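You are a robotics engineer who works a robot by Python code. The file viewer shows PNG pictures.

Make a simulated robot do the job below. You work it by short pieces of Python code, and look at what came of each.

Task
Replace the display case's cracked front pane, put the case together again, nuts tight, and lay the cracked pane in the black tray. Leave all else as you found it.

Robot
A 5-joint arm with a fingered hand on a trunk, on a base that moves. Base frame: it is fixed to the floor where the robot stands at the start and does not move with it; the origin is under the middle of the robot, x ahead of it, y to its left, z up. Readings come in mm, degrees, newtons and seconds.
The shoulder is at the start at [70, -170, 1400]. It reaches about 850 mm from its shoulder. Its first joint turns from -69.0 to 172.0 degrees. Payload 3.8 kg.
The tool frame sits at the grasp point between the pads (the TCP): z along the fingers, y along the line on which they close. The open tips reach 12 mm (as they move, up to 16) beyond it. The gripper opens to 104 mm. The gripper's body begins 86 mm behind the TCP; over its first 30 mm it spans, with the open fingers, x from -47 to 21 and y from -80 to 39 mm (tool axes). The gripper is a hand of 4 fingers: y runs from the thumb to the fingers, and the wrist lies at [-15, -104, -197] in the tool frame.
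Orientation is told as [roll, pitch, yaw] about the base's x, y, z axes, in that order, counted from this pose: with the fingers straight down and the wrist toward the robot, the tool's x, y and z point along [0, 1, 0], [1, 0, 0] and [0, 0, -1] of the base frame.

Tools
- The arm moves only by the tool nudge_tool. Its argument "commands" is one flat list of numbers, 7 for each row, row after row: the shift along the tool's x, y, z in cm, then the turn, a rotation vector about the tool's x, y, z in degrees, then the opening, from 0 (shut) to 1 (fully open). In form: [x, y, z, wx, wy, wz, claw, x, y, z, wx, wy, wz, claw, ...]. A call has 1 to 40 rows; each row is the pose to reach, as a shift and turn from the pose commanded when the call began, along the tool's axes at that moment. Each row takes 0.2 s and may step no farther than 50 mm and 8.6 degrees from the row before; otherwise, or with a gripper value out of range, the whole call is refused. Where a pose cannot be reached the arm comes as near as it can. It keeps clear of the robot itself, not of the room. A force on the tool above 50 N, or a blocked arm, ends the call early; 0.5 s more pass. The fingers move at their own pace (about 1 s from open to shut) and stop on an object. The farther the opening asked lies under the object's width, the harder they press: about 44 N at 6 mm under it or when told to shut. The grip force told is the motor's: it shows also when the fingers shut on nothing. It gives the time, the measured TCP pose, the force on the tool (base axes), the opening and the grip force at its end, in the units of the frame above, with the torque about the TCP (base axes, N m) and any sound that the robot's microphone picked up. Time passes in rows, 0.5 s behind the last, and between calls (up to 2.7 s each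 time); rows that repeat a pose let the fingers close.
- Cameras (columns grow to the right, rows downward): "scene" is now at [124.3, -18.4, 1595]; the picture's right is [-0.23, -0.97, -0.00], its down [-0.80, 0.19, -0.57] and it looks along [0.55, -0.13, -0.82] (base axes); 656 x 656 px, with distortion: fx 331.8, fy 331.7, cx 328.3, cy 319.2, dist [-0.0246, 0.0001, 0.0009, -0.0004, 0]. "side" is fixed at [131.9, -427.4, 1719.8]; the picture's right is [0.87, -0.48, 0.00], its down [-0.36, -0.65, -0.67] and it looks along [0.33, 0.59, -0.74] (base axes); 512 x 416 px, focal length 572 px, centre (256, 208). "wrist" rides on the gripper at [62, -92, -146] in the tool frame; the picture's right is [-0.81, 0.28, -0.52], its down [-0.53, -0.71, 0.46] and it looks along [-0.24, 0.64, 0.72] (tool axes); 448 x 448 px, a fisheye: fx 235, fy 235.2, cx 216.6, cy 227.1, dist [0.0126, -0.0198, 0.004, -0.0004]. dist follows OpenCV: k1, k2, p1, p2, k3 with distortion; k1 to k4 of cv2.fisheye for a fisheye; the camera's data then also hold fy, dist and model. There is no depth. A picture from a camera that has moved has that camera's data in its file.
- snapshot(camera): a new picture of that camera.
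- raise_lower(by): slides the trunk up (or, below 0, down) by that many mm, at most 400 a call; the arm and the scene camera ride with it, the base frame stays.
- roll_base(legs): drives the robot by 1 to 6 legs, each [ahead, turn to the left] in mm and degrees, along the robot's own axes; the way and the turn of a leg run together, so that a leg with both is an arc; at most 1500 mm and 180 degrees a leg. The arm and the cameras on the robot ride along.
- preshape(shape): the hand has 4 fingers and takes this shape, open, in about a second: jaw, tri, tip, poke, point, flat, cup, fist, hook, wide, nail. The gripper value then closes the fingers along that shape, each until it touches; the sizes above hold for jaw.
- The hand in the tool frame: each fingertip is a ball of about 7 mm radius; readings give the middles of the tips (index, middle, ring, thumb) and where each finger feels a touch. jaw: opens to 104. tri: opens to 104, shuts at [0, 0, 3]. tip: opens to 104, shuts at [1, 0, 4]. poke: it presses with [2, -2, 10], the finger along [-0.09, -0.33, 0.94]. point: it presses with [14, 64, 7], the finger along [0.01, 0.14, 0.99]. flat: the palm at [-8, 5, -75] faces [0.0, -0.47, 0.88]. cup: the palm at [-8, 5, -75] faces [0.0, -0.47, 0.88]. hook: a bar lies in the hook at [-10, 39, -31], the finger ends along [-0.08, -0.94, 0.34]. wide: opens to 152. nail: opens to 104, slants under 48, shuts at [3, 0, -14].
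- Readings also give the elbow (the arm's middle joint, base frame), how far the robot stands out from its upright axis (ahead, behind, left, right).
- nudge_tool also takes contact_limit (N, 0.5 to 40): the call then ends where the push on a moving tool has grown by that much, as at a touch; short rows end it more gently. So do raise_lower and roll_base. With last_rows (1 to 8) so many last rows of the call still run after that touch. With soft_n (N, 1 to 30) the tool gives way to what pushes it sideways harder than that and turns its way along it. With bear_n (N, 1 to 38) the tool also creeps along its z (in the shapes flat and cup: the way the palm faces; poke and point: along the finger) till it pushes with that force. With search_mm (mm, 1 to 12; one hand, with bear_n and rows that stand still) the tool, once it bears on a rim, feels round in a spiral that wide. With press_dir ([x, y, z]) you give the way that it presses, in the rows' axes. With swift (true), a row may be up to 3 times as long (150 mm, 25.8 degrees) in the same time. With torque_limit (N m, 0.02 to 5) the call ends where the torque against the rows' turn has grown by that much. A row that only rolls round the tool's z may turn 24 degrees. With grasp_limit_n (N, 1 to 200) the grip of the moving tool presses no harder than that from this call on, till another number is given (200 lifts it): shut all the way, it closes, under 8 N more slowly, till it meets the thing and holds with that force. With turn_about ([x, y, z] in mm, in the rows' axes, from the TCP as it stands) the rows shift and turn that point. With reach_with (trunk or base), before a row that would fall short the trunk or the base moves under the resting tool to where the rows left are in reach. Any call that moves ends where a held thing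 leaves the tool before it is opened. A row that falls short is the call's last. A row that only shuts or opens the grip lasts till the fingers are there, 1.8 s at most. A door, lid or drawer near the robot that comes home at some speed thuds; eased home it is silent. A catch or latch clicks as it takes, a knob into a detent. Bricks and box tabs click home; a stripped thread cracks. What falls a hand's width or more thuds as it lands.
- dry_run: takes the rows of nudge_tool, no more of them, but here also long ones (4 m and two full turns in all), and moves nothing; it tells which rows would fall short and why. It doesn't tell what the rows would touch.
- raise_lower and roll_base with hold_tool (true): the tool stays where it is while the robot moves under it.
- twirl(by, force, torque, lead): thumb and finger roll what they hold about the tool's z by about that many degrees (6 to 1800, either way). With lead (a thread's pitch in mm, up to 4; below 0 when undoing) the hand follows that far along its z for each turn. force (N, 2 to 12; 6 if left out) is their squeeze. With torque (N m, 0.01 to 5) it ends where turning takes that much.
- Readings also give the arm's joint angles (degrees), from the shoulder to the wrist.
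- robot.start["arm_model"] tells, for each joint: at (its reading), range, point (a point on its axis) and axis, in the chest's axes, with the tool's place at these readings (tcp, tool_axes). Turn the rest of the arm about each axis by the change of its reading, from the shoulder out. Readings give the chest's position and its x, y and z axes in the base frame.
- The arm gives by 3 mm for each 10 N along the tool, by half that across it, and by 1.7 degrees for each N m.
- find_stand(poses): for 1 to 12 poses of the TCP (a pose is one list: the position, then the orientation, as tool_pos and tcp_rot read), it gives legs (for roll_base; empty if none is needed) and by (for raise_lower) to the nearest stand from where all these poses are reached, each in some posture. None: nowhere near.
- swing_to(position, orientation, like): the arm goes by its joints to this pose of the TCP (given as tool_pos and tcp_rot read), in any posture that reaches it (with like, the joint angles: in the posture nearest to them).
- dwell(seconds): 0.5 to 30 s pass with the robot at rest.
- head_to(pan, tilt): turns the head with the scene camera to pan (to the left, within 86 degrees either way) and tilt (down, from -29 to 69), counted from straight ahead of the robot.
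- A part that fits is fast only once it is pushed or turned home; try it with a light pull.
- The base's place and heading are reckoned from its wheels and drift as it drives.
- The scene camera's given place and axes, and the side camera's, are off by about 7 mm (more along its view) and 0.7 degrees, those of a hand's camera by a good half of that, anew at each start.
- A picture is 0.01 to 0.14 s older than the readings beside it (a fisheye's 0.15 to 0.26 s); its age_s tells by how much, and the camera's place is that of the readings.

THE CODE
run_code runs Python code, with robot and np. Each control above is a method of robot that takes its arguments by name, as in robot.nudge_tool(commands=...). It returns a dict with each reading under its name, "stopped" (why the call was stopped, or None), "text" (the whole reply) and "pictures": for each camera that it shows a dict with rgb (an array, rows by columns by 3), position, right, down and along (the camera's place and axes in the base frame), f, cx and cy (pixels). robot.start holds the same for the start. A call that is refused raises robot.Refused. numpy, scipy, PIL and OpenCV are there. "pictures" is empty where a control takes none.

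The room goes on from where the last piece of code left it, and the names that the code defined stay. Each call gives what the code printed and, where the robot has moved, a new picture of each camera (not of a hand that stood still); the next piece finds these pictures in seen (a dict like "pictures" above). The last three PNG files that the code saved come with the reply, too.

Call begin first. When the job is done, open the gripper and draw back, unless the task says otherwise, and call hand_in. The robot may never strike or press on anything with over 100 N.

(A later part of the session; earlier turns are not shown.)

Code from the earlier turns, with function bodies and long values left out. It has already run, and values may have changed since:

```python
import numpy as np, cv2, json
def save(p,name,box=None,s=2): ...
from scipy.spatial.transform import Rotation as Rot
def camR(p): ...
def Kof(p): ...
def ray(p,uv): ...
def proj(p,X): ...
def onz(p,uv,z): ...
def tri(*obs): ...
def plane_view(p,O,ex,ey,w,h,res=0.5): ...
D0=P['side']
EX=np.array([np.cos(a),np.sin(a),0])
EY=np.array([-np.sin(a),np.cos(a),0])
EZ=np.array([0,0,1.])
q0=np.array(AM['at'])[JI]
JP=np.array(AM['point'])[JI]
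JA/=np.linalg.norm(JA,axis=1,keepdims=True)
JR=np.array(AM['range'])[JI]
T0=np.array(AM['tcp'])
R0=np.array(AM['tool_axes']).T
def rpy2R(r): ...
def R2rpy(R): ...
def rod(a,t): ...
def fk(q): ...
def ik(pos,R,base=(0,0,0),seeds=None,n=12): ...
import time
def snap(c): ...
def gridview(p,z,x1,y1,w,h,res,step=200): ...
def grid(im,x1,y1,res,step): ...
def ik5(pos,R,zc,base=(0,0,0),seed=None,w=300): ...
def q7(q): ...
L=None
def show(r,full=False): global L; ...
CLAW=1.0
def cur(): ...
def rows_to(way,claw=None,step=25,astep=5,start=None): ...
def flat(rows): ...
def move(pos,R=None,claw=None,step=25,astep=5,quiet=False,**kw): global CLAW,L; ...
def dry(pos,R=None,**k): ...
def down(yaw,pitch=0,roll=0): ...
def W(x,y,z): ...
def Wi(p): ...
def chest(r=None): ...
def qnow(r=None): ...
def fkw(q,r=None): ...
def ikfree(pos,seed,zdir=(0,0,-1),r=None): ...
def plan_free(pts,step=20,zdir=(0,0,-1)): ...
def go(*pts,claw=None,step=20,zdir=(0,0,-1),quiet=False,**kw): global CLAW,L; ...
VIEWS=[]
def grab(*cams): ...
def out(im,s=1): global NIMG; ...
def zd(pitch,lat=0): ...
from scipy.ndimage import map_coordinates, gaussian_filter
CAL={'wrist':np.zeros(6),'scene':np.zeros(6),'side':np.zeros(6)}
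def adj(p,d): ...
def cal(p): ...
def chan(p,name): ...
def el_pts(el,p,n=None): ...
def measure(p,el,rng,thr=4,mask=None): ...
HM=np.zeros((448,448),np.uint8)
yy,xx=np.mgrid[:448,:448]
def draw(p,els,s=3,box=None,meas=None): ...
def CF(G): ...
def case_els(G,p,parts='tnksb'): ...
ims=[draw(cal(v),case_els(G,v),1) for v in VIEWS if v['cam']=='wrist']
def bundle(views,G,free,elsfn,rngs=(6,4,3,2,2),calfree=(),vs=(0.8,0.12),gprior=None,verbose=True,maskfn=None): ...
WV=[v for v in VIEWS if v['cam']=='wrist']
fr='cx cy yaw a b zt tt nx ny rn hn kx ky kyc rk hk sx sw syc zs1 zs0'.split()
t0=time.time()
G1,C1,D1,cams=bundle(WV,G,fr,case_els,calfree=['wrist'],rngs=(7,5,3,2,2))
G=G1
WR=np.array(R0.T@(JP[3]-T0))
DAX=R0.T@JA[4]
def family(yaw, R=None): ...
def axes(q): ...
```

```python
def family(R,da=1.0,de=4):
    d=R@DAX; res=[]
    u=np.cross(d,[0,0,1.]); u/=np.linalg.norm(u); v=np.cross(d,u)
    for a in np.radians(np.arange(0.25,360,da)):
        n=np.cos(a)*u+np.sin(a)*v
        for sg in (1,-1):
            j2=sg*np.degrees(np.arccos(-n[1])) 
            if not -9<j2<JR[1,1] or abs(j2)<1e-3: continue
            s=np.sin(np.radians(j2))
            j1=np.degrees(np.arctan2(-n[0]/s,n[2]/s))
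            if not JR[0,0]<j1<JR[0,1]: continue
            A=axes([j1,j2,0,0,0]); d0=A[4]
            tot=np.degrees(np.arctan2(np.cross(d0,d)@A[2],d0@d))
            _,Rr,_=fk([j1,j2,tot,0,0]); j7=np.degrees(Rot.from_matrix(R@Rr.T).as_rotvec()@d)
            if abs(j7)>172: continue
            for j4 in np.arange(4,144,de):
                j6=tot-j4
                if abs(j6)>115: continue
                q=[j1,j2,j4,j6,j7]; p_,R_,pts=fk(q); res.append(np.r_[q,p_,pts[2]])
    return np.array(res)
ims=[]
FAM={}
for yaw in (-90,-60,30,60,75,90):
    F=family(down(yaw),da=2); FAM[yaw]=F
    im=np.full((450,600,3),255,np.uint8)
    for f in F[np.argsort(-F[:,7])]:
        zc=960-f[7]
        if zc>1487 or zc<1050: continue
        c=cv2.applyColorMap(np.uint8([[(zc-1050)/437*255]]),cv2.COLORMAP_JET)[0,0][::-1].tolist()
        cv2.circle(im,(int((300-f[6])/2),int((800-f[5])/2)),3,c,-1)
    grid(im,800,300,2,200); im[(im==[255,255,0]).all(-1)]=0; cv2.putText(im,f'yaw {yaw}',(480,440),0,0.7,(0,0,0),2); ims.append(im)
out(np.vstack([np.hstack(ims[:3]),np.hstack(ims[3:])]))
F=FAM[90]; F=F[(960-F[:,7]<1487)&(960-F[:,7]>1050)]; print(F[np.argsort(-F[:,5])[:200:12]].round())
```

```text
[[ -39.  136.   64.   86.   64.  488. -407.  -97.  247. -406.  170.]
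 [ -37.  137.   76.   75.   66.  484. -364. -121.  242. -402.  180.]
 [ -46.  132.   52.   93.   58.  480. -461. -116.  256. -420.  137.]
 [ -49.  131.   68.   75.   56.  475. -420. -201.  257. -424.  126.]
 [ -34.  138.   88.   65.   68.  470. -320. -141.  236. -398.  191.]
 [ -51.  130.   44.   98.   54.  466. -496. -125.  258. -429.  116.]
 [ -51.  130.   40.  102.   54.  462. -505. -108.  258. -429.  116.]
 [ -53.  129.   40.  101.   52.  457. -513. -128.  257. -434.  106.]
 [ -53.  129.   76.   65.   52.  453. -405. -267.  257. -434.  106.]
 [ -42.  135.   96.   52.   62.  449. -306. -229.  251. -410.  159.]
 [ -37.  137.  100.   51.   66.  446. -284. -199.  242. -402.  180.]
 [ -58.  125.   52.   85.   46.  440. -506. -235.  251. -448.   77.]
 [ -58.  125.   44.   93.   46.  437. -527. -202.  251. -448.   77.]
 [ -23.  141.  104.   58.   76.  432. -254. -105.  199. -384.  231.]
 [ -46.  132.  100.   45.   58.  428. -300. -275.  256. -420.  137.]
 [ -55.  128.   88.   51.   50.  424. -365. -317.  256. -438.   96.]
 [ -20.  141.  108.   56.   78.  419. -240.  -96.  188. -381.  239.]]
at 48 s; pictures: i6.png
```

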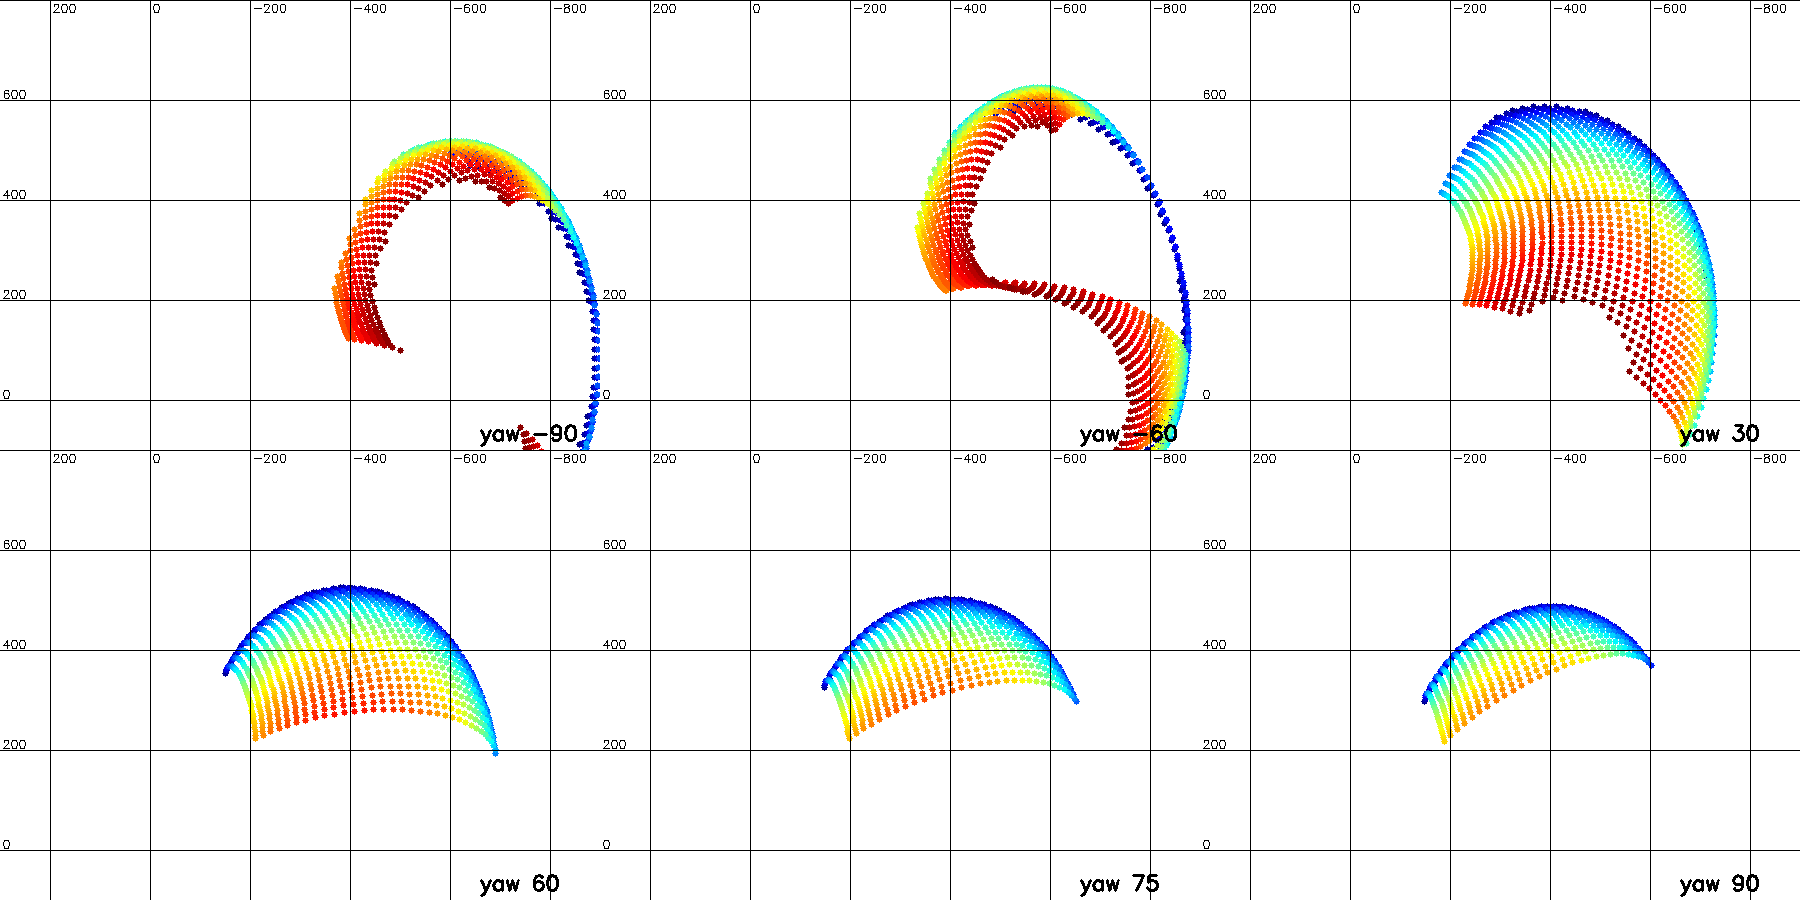

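```python
go(W(400,-200,1050),quiet=True)
ims=[]
def tips(): return np.array(L['fingertips'])
def grip(c,n=1,**kw):
    global CLAW
    CLAW=c
    return show(robot.nudge_tool(commands=[0,0,0,0,0,0,c]*n,**kw))
def tipdraw(w,s=3,box=(150,200,300,380)):
    p=cal(w); Rt=rpy2R(w['L']['tcp_rot']); 
    return draw(p,[('pt',np.array(w['L']['tool_pos'])+np.array(w['L']['fingertips'])@Rt.T)],s,box)
for sh in ('tip','tri','jaw'):
    show(robot.preshape(shape=sh)); 
    for c in (0.4,0.25,0.05):
        grip(c); print(sh,c,L['fingertips']); w=snap('wrist'); w['cam']='wrist'; w['L']=L; ims.append(tipdraw(w))
out(np.vstack([np.hstack(ims[0:3]),np.hstack(ims[3:6]),np.hstack(ims[6:9])]))
```

```text
t 50.9 pos [439.9, -95.1, 1049.8] rot [0.0, -0.1, 3.9] F [0.6, 0.8, -0.1] M [0.0, 0.01, 0.01] w 92.4 g 0.0 q [-10.3, 9.1, 131.9, -85.3, 15.0] base [-1.4, 4.2, 14.3] zc 1461.5 STOP: None
t 52.9 pos [440.0, -95.1, 1049.7] rot [0.0, -0.1, 3.9] F [-0.3, 0.7, -0.4] M [0.01, 0.0, -0.05] w 39.8 g 0.2 q [-10.3, 9.1, 131.9, -85.3, 15.0] base [-1.4, 4.2, 14.3] zc 1461.5 STOP: None
    {'mean force': [0.19, 0.03, 0.03], "joints allow a turn about the tool's z of": [0.0, 0.0]}
tip 0.4 [[0.1, 27.5, 4.2], [-9.0, -4.0, -47.0], [-25.7, -7.1, -54.7], [-0.2, -29.0, 2.9]]
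t 54.3 pos [440.0, -95.1, 1049.7] rot [0.0, -0.1, 3.9] F [-0.2, -0.1, 0.0] M [0.0, 0.0, 0.03] w 26.4 g 0.0 q [-10.3, 9.1, 131.9, -85.3, 15.0] base [-1.4, 4.2, 14.3] zc 1461.5 STOP: None
    {'mean force': [0.12, 0.09, 0.18], "joints allow a turn about the tool's z of": [0.0, 0.0]}
tip 0.25 [[-0.6, 19.9, 3.6], [-9.0, -4.0, -47.0], [-25.7, -7.1, -54.7], [0.1, -20.3, 2.9]]
t 55.6 pos [440.0, -95.1, 1049.7] rot [0.0, -0.1, 3.9] F [-0.7, 0.5, 1.5] M [-0.05, 0.0, 0.02] w 6.6 g 0.1 q [-10.3, 9.1, 131.9, -85.3, 15.0] base [-1.4, 4.2, 14.3] zc 1461.5 STOP: None
    {'mean force': [-0.05, 0.09, -0.13], "joints allow a turn about the tool's z of": [0.0, 0.0]}
tip 0.05 [[1.2, 3.5, 1.5], [-9.8, -4.1, -50.9], [-24.1, -6.4, -58.7], [-2.8, -4.1, 0.8]]
t 56.5 pos [440.0, -95.1, 1049.7] rot [0.0, -0.1, 3.9] F [0.3, 0.3, -0.6] M [0.02, 0.02, -0.02] w 97.1 g 0.1 q [-10.3, 9.1, 131.9, -85.3, 15.0] base [-1.4, 4.2, 14.3] zc 1461.5 STOP: None
t 58.5 pos [440.0, -95.1, 1049.7] rot [0.0, -0.1, 3.9] F [-0.2, -0.5, 0.3] M [-0.02, 0.0, 0.02] w 39.3 g 0.2 q [-10.3, 9.1, 131.9, -85.3, 15.0] base [-1.4, 4.2, 14.3] zc 1461.5 STOP: None
    {'mean force': [-0.17, 0.18, -0.04], "joints allow a turn about the tool's z of": [0.0, 0.0]}
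tri 0.4 [[7.5, 27.1, 4.2], [-8.8, 27.3, 4.9], [-24.8, -7.3, -54.8], [0.2, -27.8, 2.7]]
t 59.6 pos [440.0, -95.1, 1049.7] rot [0.0, -0.1, 3.9] F [-0.7, -0.3, 0.5] M [0.0, 0.04, 0.02] w 24.5 g 0.2 q [-10.3, 9.1, 131.9, -85.3, 15.0] base [-1.4, 4.2, 14.3] zc 1461.5 STOP: None
    {'mean force': [-0.02, -0.12, -0.21], "joints allow a turn about the tool's z of": [0.0, 0.0]}
tri 0.25 [[9.2, 19.8, 4.6], [-8.6, 17.8, 2.6], [-25.4, -7.3, -55.9], [-0.6, -16.8, 2.2]]
t 60.9 pos [440.0, -95.1, 1049.7] rot [0.0, -0.1, 3.9] F [0.0, -0.6, -1.2] M [0.01, 0.0, -0.01] w 5.5 g 0.0 q [-10.3, 9.1, 131.9, -85.3, 15.0] base [-1.4, 4.2, 14.3] zc 1461.5 STOP: None
    {'mean force': [0.15, -0.04, -0.1], "joints allow a turn about the tool's z of": [0.0, 0.0]}
tri 0.05 [[8.0, 8.7, 3.7], [-9.7, 8.1, 3.4], [-24.8, -7.1, -55.0], [-0.1, -6.2, 1.5]]
t 61.8 pos [440.0, -95.1, 1049.7] rot [0.0, -0.1, 3.9] F [0.6, 0.2, -0.3] M [0.03, -0.03, -0.01] w 101.8 g 0.0 q [-10.3, 9.1, 131.9, -85.3, 15.0] base [-1.4, 4.2, 14.3] zc 1461.5 STOP: None
t 63.4 pos [440.0, -95.1, 1049.7] rot [0.0, -0.1, 3.9] F [1.0, -0.7, 1.2] M [0.03, -0.01, 0.02] w 40.0 g 0.1 q [-10.3, 9.1, 131.9, -85.3, 15.0] base [-1.4, 4.2, 14.3] zc 1461.5 STOP: None
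    {'mean force': [-0.04, -0.12, 0.0], "joints allow a turn about the tool's z of": [0.0, 0.0]}
jaw 0.4 [[6.2, 26.8, 4.2], [-11.2, 27.1, 3.7], [-27.0, 29.7, 0.6], [-0.2, -28.0, 2.7]]
t 64.5 pos [440.0, -95.1, 1049.7] rot [0.0, -0.1, 3.9] F [-0.8, 0.3, -0.6] M [-0.01, -0.02, -0.02] w 25.6 g 0.2 q [-10.3, 9.1, 131.9, -85.3, 15.0] base [-1.4, 4.2, 14.3] zc 1461.5 STOP: None
    {'mean force': [0.09, 0.31, -0.13], "joints allow a turn about the tool's z of": [0.0, 0.0]}
jaw 0.25 [[5.8, 18.2, 4.2], [-10.7, 18.9, 2.3], [-27.3, 21.1, 0.0], [0.1, -17.7, 1.5]]
t 65.8 pos [440.0, -95.1, 1049.7] rot [0.0, -0.1, 3.9] F [1.1, 0.0, -0.2] M [-0.03, -0.05, 0.02] w 6.7 g 0.1 q [-10.3, 9.1, 131.9, -85.3, 15.0] base [-1.4, 4.2, 14.3] zc 1461.5 STOP: None
    {'mean force': [0.05, -0.26, 0.08], "joints allow a turn about the tool's z of": [0.0, 0.0]}
jaw 0.05 [[5.5, 5.7, 3.3], [-11.3, 5.6, 2.1], [-27.0, 11.0, 0.3], [0.4, -4.4, -0.5]]
at 66 s; pictures: scene, wrist, side, i7.png
```

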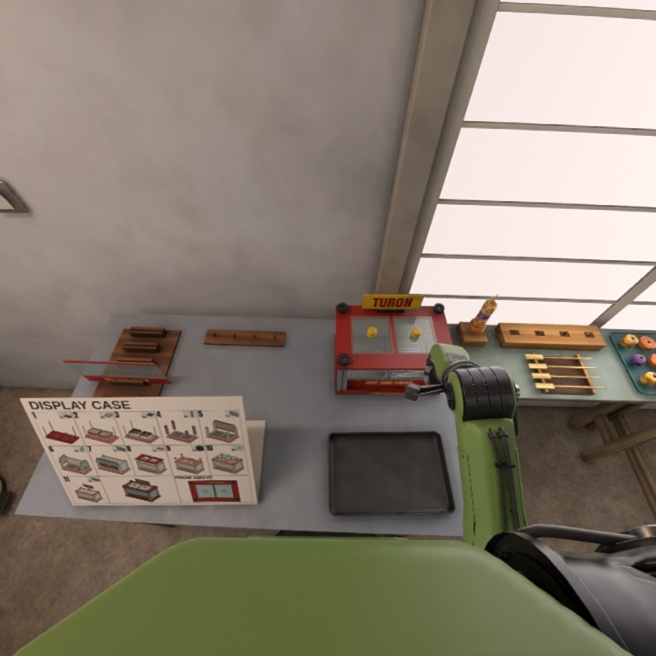

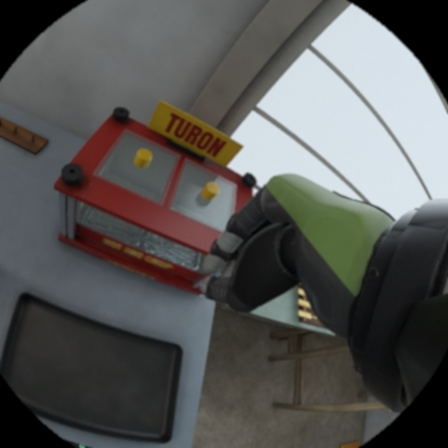

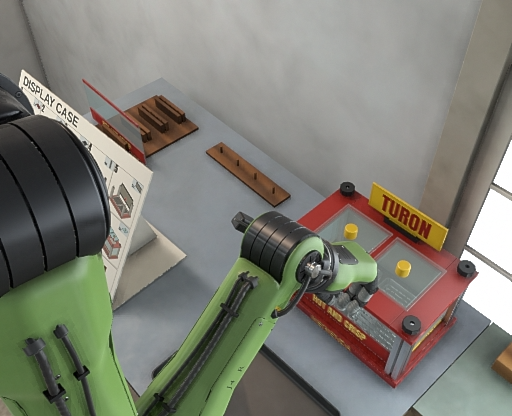

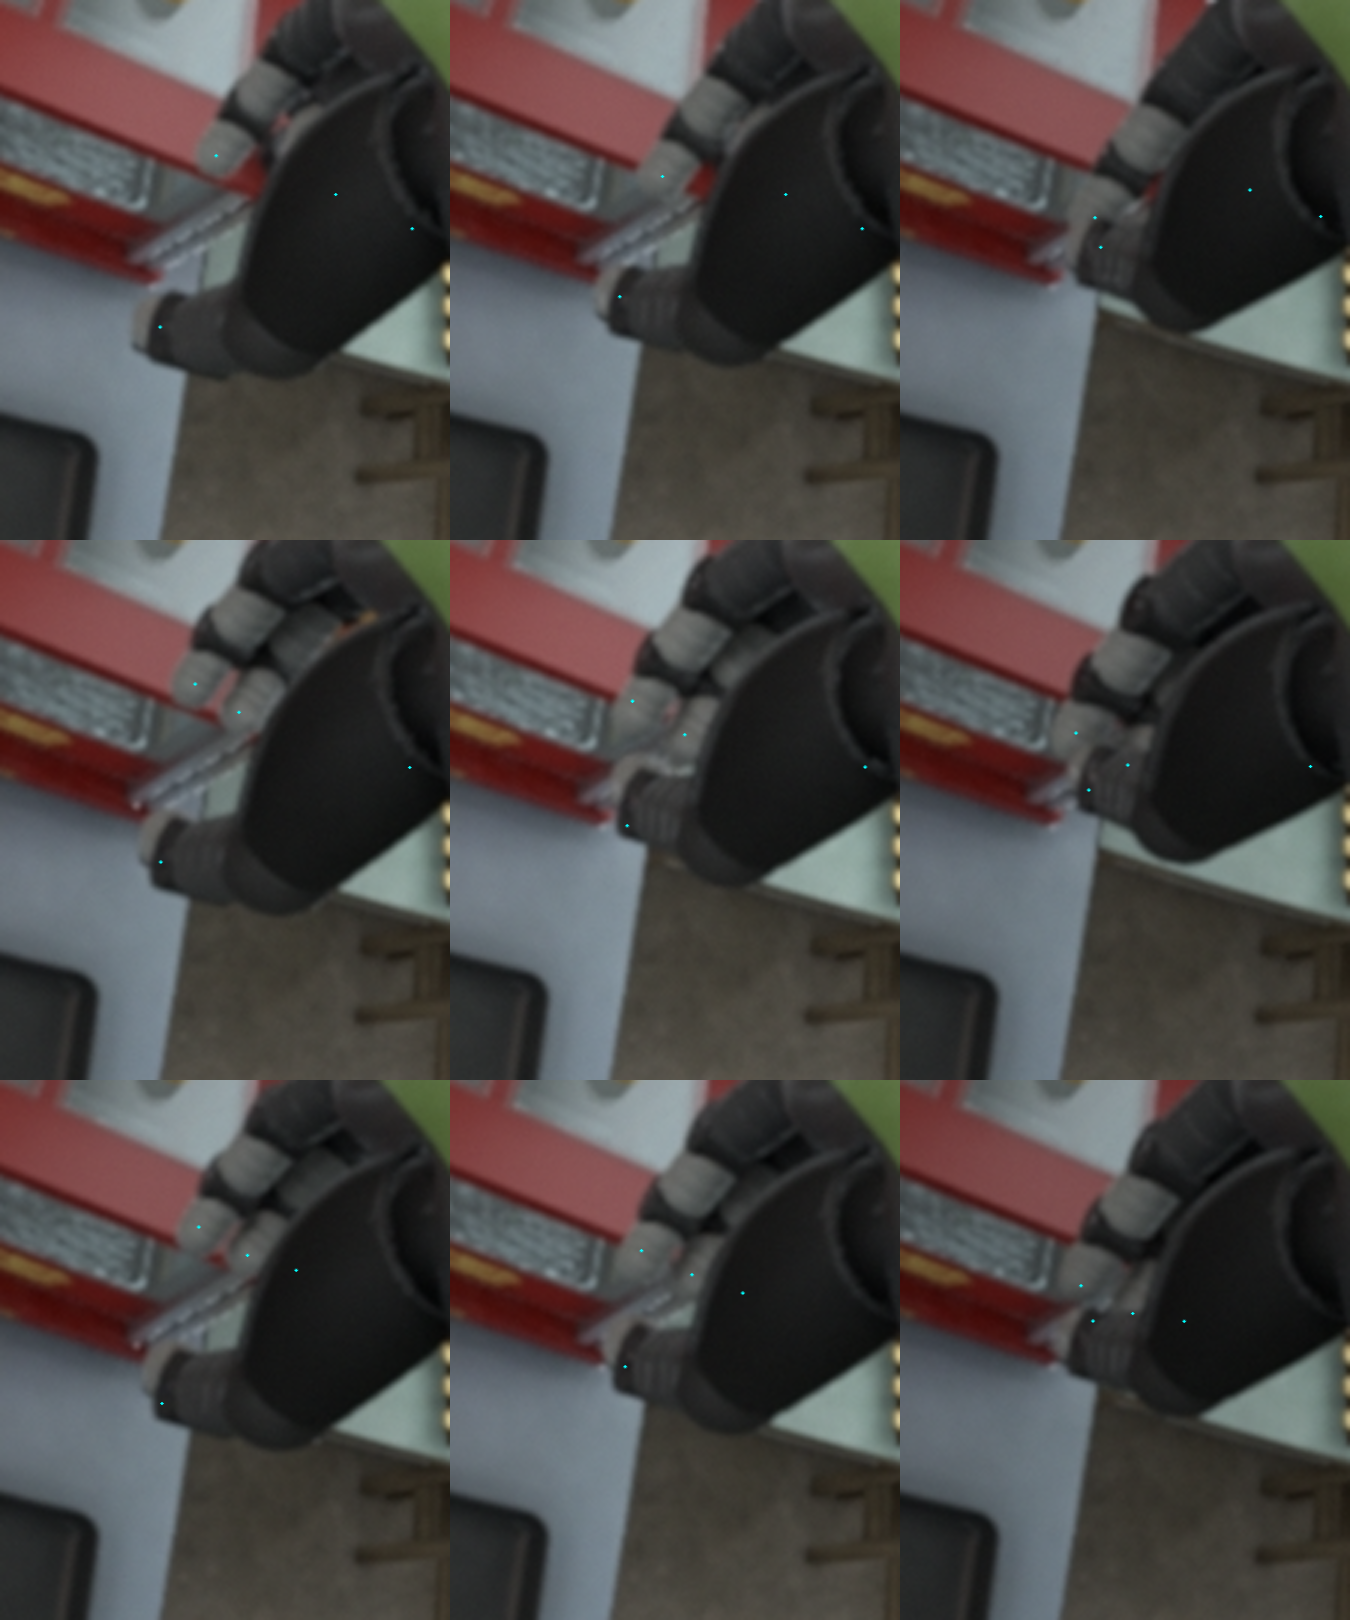

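```python
MR=Rot.from_rotvec([-33.33,48.23,142.45],degrees=True).as_matrix(); MP=np.array([62.2,-91.8,-146.2])
for v,c in zip(WV,cams):
    r=v['L']; Rt=rpy2R(r['tcp_rot'])
    # tool position implied by bundle-adjusted camera
    c0=adj(c,np.zeros(6)); Rn=camR(c)@Rot.from_rotvec(CAL['wrist'][3:],degrees=True).as_matrix().T
    pn=c['position']-Rn@CAL['wrist'][:3]; Rb=Rn@MR.T; pb=pn-Rb@MP
    pc=v['position']-camR(v)@MR.T@MP
    r2=dict(r); r2['chest position']=[-0.0,0,1461]; r2['chest axes']=Rot.from_euler('z',14.35,degrees=True).as_matrix().T
    print(np.array(r['tool_pos'])-pb,pc-pb,fkw(qnow(r),r2)[0]-pb,r['chest position'])
grab('scene','side')
OV=[v for v in VIEWS if v['cam']!='wrist']
print([v['cam'] for v in OV])
```

```text
[0.08 1.13 1.41] [ 0.16 -0.71 -0.58] [-0.68 -0.34  0.78] [0.2, -1.1, 1459.6]
[-0.56 -0.67 -0.22] [ 0.56  0.04 -0.76] [-0.3  -0.22 -0.02] [0.4, -1.1, 1459.6]
[ 0.71 -0.    0.52] [ 0.14 -0.49  0.57] [-0.87 -0.71  0.62] [0.5, -0.6, 1459.6]
[ 0.84 -1.69 -0.58] [ 0.29  0.68 -0.55] [-1.2  -0.3   0.63] [1.2, 0.6, 1461.7]
[ 0.56 -0.64 -0.48] [-0.78  0.03  0.59] [-0.56 -0.87  0.12] [1.0, 0.5, 1461.7]
[-0.9   0.03  0.54] [ 0.11 -0.03  0.5 ] [-1.36  0.04  0.41] [-0.1, 0.5, 1461.0]
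[-0.88  1.02  0.63] [-0.63  0.61 -0.26] [-0.85  0.49  0.81] [1.0, -0.1, 1461.7]
[ 0.82  2.13 -0.3 ] [ 0.36 -0.26 -0.3 ] [-1.08  0.31 -0.71] [1.0, -0.1, 1461.7]
[0.2 0.2 0.1] [-0.94  0.48  0.77] [-0.86  0.25  1.02] [-0.2, -0.4, 1460.5]
[-0.    0.26  0.16] [ 0.65 -0.05 -0.21] [0.22 0.3  0.06] [0.7, 0.0, 1460.6]
[ 0.67 -1.1  -0.01] [-0.15  0.11 -0.04] [-0.72 -0.35  0.27] [0.4, -0.2, 1460.6]
[-0.56 -0.21 -0.63] [ 0.83 -0.1   0.39] [-1.56 -1.19 -0.25] [0.2, -0.2, 1460.6]
[-2.63 -0.41 -0.24] [-0.94 -0.36 -0.18] [-1.48 -1.34 -0.37] [-0.1, -0.4, 1461.5]
['scene', 'side', 'scene', 'side', 'scene', 'side']
at 66 s; pictures: none, as the robot has not moved
```

```python
CH={'xy':[],'z':[],'last':None}
def upd(r,reset=False,resetz=False):
    global L
    L=r
    c=np.array(r['chest position']); A=np.array(r['chest axes']); yaw=np.degrees(np.arctan2(A[0,1]-A[1,0],A[0,0]+A[1,1]))
    key=tuple(c)
    if CH['xy']:
        m=np.mean(CH['xy'],0)
        if np.linalg.norm(m[:2]-c[:2])>3 or abs(m[2]-yaw)>0.3: reset=True
    if CH['z'] and abs(np.mean(CH['z'])-c[2])>2.2: resetz=True
    if reset: CH['xy']=[]
    if resetz: CH['z']=[]
    if key!=CH['last'] or not CH['xy']: CH['xy'].append([c[0],c[1],yaw])
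    if key!=CH['last'] or not CH['z']: CH['z'].append(c[2]); CH['z']=CH['z'][-8:]
    CH['last']=key
    m=np.mean(CH['xy'],0); r['cf']=(np.array([m[0],m[1],np.mean(CH['z'])]),Rot.from_euler('z',m[2],degrees=True).as_matrix())
    return r
def chest(r=None):
    r=r or L
    if 'cf' in r: return r['cf']
    A=np.array(r['chest axes']).T; u,s,vt=np.linalg.svd(A)
    return np.array(r['chest position']),u@vt
for v in WV: upd(dict(v['L']))
def est(r=None):
    r=r or L
    p_,R_,_=fkw(qnow(r),r); Rt=rpy2R(r['tcp_rot'])
    w=0.3 if len(CH['xy'])>2 else 0.5
    pm=(1-w)*(p_+chest(r)[1]@[0.4,0,-0.2])+w*np.array(r['tool_pos'])
    Rm=R_@Rot.from_rotvec(0.5*Rot.from_matrix(R_.T@Rt).as_rotvec()).as_matrix()
    return pm,Rm
KNOWN={'cf','stopped','text','time_s','tool_pos','tcp_rot','contact_force','moment','width','grasp_force','shape','fingertips','joint angles','elbow','trunk travel left (down, up)','robot x, y, heading','stands out','chest position','chest axes','head pan, tilt','pictures',"joints allow a turn about the tool's z of"}
def show(r,full=False,quiet=False,**k):
    upd(r,**k)
    ex={k:v for k,v in r.items() if k not in KNOWN}
    if full: print(r['text']); return r
    if quiet and not r['stopped'] and not [k for k in ex if k not in('mean force',)]: return r
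    p_,R_=est()
    print('t',r['time_s'],'W',Wi(p_).round(1),'rot',R2rpy(R_).round(1),'Fw',Wi(r['contact_force']).round(1),'M',r['moment'],'w',r['width'],'g',r['grasp_force'],'q',qnow().tolist(),'zc',r['chest position'][2],'STOP:' if r['stopped'] else '',r['stopped'] or '',ex or '')
    return r
def grab(*cams):
    o=[]
    for c in cams:
        p=snap(c); p['L']=L; p['cam']=c
        if c=='wrist':
            pe,Re=est(); Rc=camR(p); Rm=Re@MR
            Rn=Rc@Rot.from_rotvec(0.6*Rot.from_matrix(Rc.T@Rm).as_rotvec()).as_matrix()
            pn=0.35*p['position']+0.65*(pe+Re@MP)
            p['position']=pn; p['right'],p['down'],p['along']=Rn.T
            p['tool']=(pn-Rn@MR.T@MP,Rn@MR.T)
        VIEWS.append(p); o.append(p)
    return o[0] if len(o)==1 else o
show(robot.dwell(seconds=0.5))
D0['cam']='side'
def case_els2(G,p):
    E=case_els(G,p); C=CF(G); fl=p['flags']
    E.append(('seg',C(-G['a2'],-130,G['z0']),C(-G['a2'],130,G['z0']),C(-G['a2'],0,900),'red'))
    if fl[2]: E.append(('seg',C(-80,-G['b2'],G['z0']),C(80,-G['b2'],G['z0']),C(0,-G['b2'],900),'red'))
    return E
G.update(a2=90,b2=140,z0=801)
G2,C2,D2,cams2=bundle([WV[i] for i in (0,1,3,4,5,7)]+[D0,OV[2],OV[4],OV[3]],G,['z0','tt'],case_els2,calfree=['side','scene'],rngs=(7,5,3,2),vs=(0.5,0.06))
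out(draw(cams2[6],case_els2(G2,cams2[6]),5,(260,160,500,400)))
out(draw(cams2[7],case_els2(G2,cams2[7]),8,(320,280,470,410)))
```

```text
t 66.3 W [ 402.5 -201.  1049.9] rot [ 0.  -0.1  4. ] Fw [ 0.5  0.3 -1.2] M [0.01, -0.01, -0.02] w 5.1 g 0.0 q [-10.3, 9.1, 131.9, -85.3, 15.0] zc 1461.5   {'mean force': [-0.19, -0.19, -0.34]}
{'z0': '805.24±0.46', 'tt': '14.84±0.23'}
side [ 3.27  4.44 -1.81  0.35 -0.12  0.01] [2.12 2.11 0.96 0.12 0.13 0.08]
scene [ 0.56  5.16  1.41  0.36 -0.04 -0.62] [2.9  2.28 1.37 0.16 0.21 0.1 ]
n,med [(121, 0.17), (195, 0.17), (120, 0.3), (198, 0.37), (128, 0.17), (142, 0.2), (232, 0.22), (218, 0.16), (205, 0.17), (171, 0.24)]
at 66 s; pictures: scene, wrist, side, i8.png, i9.png
```

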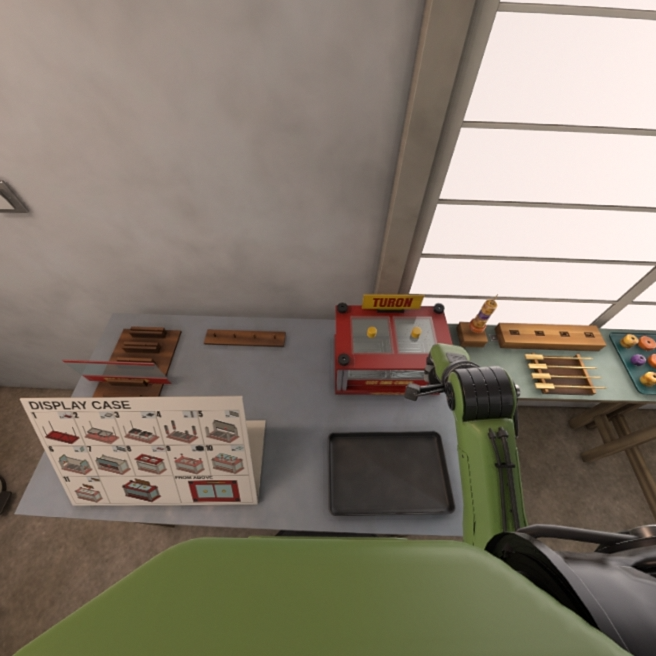

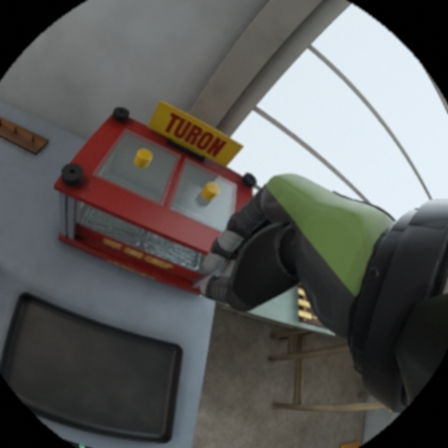

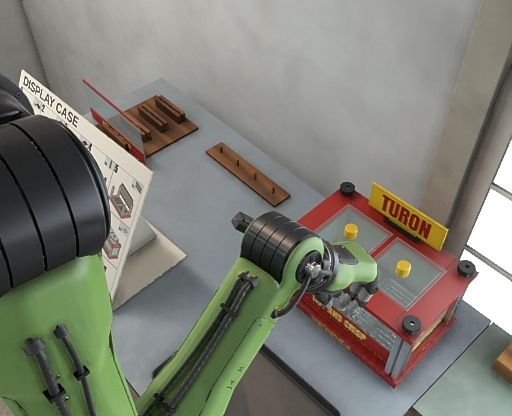

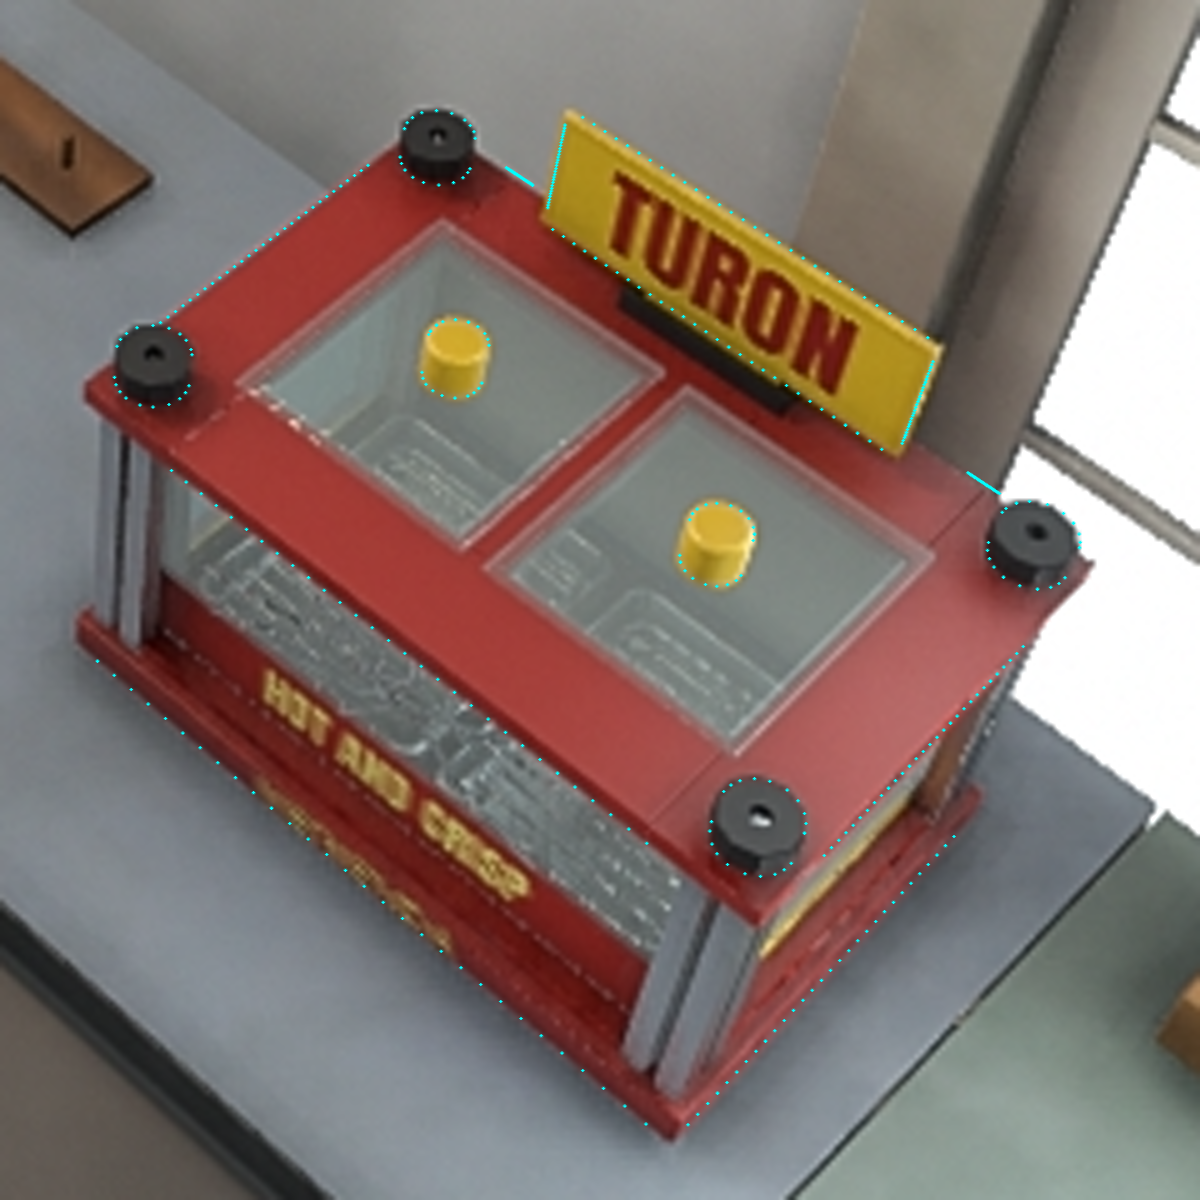

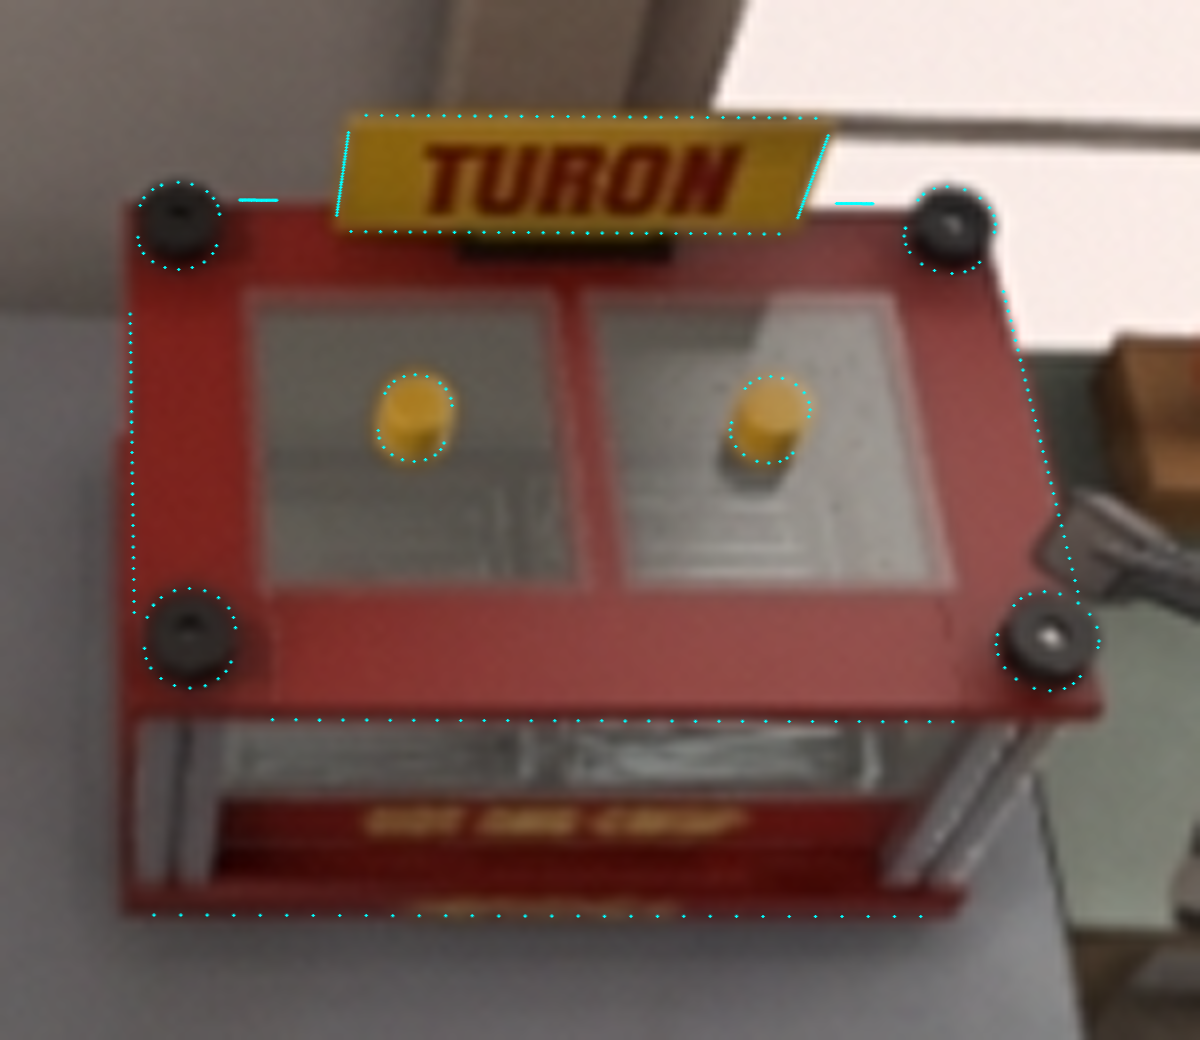

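```python
CAL.update(C2); G.update(z0=G2['z0'])
def setframe(cx,cy,yaw):
    global EX,EY,ORG,YAW
    G.update(cx=cx,cy=cy,yaw=yaw); YAW=yaw; a=np.radians(yaw)
    EX=np.array([np.cos(a),np.sin(a),0]); EY=np.array([-np.sin(a),np.cos(a),0]); ORG=np.array([cx,cy,0.])
setframe(G['cx'],G['cy'],G['yaw'])
def W(x,y,z): return ORG+x*EX+y*EY+z*EZ
def Wv(p): p=np.array(p,float); return np.stack([p@EX,p@EY,p[...,2]],-1)
def Wi(p): return Wv(np.array(p,float)-ORG)
def RW(): return np.stack([EX,EY,EZ],1)
sc=adj(D0,CAL['side']); SIDEC=(Wi(sc['position']),RW().T@camR(sc))
def cal(p):
    if p['cam']=='side':
        q=dict(p); q['position']=W(*SIDEC[0]); q['right'],q['down'],q['along']=(RW()@SIDEC[1]).T; return q
    return adj(p,CAL[p['cam']])
def show(r,full=False,quiet=False,**k):
    upd(r,**k)
    ex={k:v for k,v in r.items() if k not in KNOWN}
    if full: print(r['text']); return r
    if quiet and not r['stopped'] and not [k for k in ex if k not in('mean force',)]: return r
    p_,R_=est()
    if 'mean force' in ex: ex['mean force']=Wv(ex['mean force']).round(2).tolist()
    print('t',r['time_s'],'W',Wi(p_).round(1),'rot',R2rpy(RW().T@R_).round(1),'F',Wv(r['contact_force']).round(1),'M',Wv(r['moment']).round(2),'w',r['width'],'g',r['grasp_force'],'q',qnow().tolist(),'zc',r['chest position'][2],'STOP:' if r['stopped'] else '',r['stopped'] or '',ex or '')
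    return r
def cur(): return est()
def plan_free(pts,step=20,zdir=(0,0,-1)):
    # planned in the model's frame, applied as a relative move from the estimate
    pe,Re=est(); q=qnow(); p0,Rc,_=fkw(q); off=p0-pe; dR=Rc@Re.T
    way=[]; pp=p0; z0=Rc[:,2]; zt=z0 if zdir is None else dR@np.array(zdir,float)
    for pos in pts:
        pos=np.array(pos,float)+off
        n=max(1,int(np.ceil(np.linalg.norm(pos-pp)/step-1e-6)),int(np.degrees(np.arccos(np.clip(z0@zt,-1,1)))/5))
        for i in range(1,n+1):
            pi=pp+(pos-pp)*i/n; zi=z0+(zt-z0)*i/n; zi/=np.linalg.norm(zi)
            q,e=ikfree(pi,q,zi)
            if e>0.5: raise Exception(f'no ik at {Wi(pi)} e={e} q={q}')
            way.append((pi,fkw(q)[1]))
        pp=pos; z0=zt
    return way,q,(p0,Rc)
def go(*pts,claw=None,step=20,zdir=(0,0,-1),quiet=False,hold=0,dryrun=False,**kw):
    global CLAW
    way,q,st=plan_free(pts,step,zdir)
    if dryrun: return robot.dry_run(commands=flat(rows_to(way,step=45,astep=8,start=st)))['text'].split('\n')[0],q
    if claw is not None: CLAW=claw
    rows=rows_to(way,step=45,astep=8,start=st); rows+=[rows[-1]]*hold
    return show(robot.nudge_tool(commands=flat(rows),**kw),quiet=quiet)
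def rel(dx=0,dy=0,dz=0,zdir=None,**kw): return go(est()[0]+dx*EX+dy*EY+dz*EZ,zdir=zdir,**kw)
def Wp(): return Wi(est()[0])
show(robot.preshape(shape='tip'),quiet=True); grip(0.15)
go(W(-68,-10,1000))
go(W(-68,-10,982))
rel(dz=-12,step=1,contact_limit=2)
print(L['text'])
```

```text
t 69.3 W [-167.   -40.6 1049.9] rot [  0.   -0.1 -11. ] F [ 0.7 -0.3  0.2] M [0.01 0.05 0.  ] w 13.0 g 0.0 q [-10.3, 9.1, 131.9, -85.3, 15.0] zc 1461.5   {'mean force': [0.12, 0.07, -0.01]}
t 71.0 W [ -67.8   -8.4 1000.7] rot [-0.1  0.3 -3. ] F [ 0.8 -0.6 -1.1] M [ 0.02 -0.03  0.  ] w 14.7 g 0.1 q [3.7, 1.8, 107.4, -74.4, 2.9] zc 1460.8   
t 71.6 W [-68.1 -10.9 980.9] rot [ 0.1 -0.3 -3.4] F [ 0.2 -0.1  0.2] M [-0.   -0.01  0.02] w 14.7 g 0.0 q [2.6, 2.1, 104.4, -69.8, 3.6] zc 1460.1   
t 73.4 W [-68.8 -11.6 975.9] rot [ 0.1 -0.3 -3.4] F [0.  0.4 0.3] M [0. 0. 0.] w 15.1 g 0.0 q [2.3, 2.1, 103.7, -68.8, 3.6] zc 1460.1 STOP: stopped in row 6: the force on the tool changed by as much as was asked; the commanded pose now lies on the row's line, as far along as the tool got {'touch': [[2.9, 16.1, 12.0], None, None, None], 'stopped in row 6': "the force on the tool changed by as much as was asked; the commanded pose now lies on the row's line, as far along as the tool got"}
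time_s: 73.4
tool_pos: [526.9, -42.7, 976.3]
tcp_rot: [0.1, -0.4, 11.6]
contact_force: [-0.1, 0.4, 0.3]
moment: [0.0, 0.0, 0.0]
width: 15.1
grasp_force: 0.0
shape: tip
fingertips: [[1.0, 13.8, 4.5], [-9.4, -3.5, -47.4], [-25.2, -7.4, -54.7], [0.2, -15.6, 3.7]]
touch: [[2.9, 16.1, 12.0], -, -, -]
joint angles: [2.3, 2.1, 0.0, 103.7, 0.0, -68.8, 3.6]
elbow: [152.0, -148.7, 1123.0]
joints allow a turn about the tool's z of: [0.0, 0.0]
trunk travel left (down, up): [-913.0, 27.0]
robot x, y, heading: [-1.4, 4.2, 14.3]
stands out: [542.0, 272.0, 309.0, 309.0]
chest position: [0.7, -0.6, 1460.1]
chest axes: [[0.9685, 0.249, 0.0], [-0.249, 0.9685, 0.0001], [0.0, -0.0001, 1.0]]
head pan, tilt: [0.1, 55.0]
stopped in row 6: the force on the tool changed by as much as was asked; the commanded pose now lies on the row's line, as far along as the tool got
at 73 s; pictures: scene, wrist, side
```

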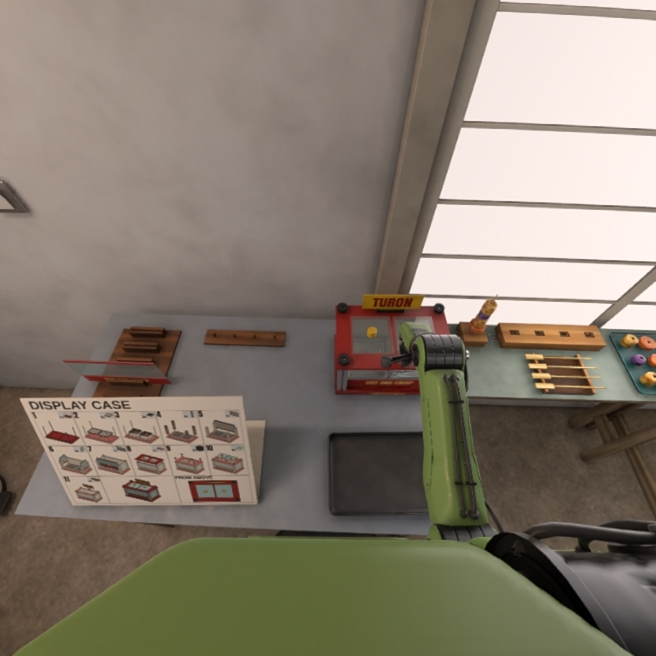

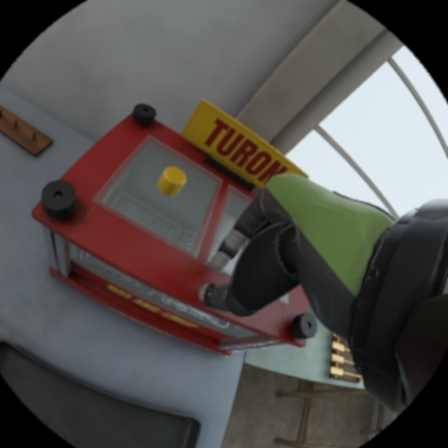

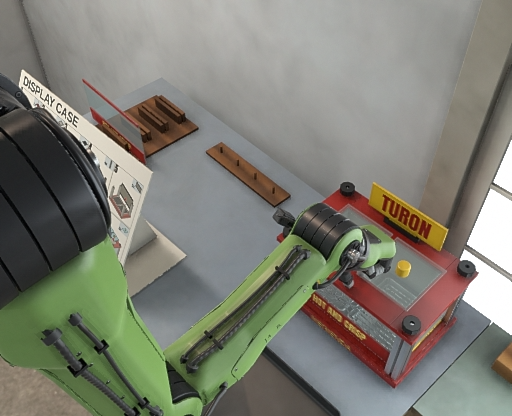

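```python
w5=grab('wrist')
rel(dz=40,quiet=True)
WV.append(w5)
dzz=964.3-G['zt']
for k in ('zt','zs1','zs0','z0'): G[k]+=dzz
cal0=dict(CAL)
fr='cx cy yaw a b tt nx ny rn hn kx ky kyc rk hk sx sw syc zs1 zs0 z0'.split()
G3,C3,D3,cams3=bundle(WV+[D0,OV[2],OV[4]],G,fr,case_els2,calfree=['wrist','side','scene'],rngs=(4,2.5,2),vs=(0.6,0.1))
G.update(G3); CAL.update(C3); setframe(G['cx'],G['cy'],G['yaw'])
sc=cams3[len(WV)]; SIDEC=(Wi(sc['position']),RW().T@camR(sc))
def topview(p,z,x1,y1,w,h,res=1.,step=50):
    im=plane_view(p,W(x1,y1,z),-EY,-EX,w,h,res)
    return grid(im,x1,y1,res,step) if step else im
out(topview(cal(OV[2]),803.5,260,1000,1250,720,0.8,100))
out(topview(cal(D0),803.5,260,1000,1250,720,0.8,100))
```

```text
{'cx': '591.01±0.67', 'cy': '-12.45±0.73', 'yaw': '14.89±0.13', 'a': '90.35±0.22', 'b': '140.27±0.25', 'tt': '14.68±0.34', 'nx': '74.99±0.16', 'ny': '124.80±0.22', 'rn': '12.84±0.07', 'hn': '12.98±0.24', 'kx': '0.03±0.15', 'ky': '54.45±0.12', 'kyc': '0.03±0.10', 'rk': '10.26±0.08', 'hk': '17.17±0.32', 'sx': '74.14±0.30', 'sw': '74.10±0.18', 'syc': '0.47±0.15', 'zs1': '1025.50±0.31', 'zs0': '971.83±0.37', 'z0': '803.55±0.75'}
wrist [ 1.65 -1.15 -3.95  0.82 -0.14  0.32] [0.56 0.59 0.53 0.09 0.08 0.1 ]
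side [ 2.92  4.48 -0.83  0.31 -0.08  0.07] [2.62 2.51 1.82 0.17 0.18 0.17]
scene [ 0.14  5.35  2.65  0.34  0.   -0.57] [2.98 2.4  1.8  0.17 0.22 0.15]
n,med [(121, 0.17), (196, 0.2), (152, 0.29), (121, 0.27), (198, 0.38), (128, 0.16), (126, 0.18), (145, 0.23), (165, 0.3), (161, 0.31), (176, 0.2), (127, 0.28), (134, 0.25), (138, 0.29), (232, 0.22), (218, 0.17), (205, 0.19)]
at 74 s; pictures: scene, wrist, side, i10.png, i11.png
```

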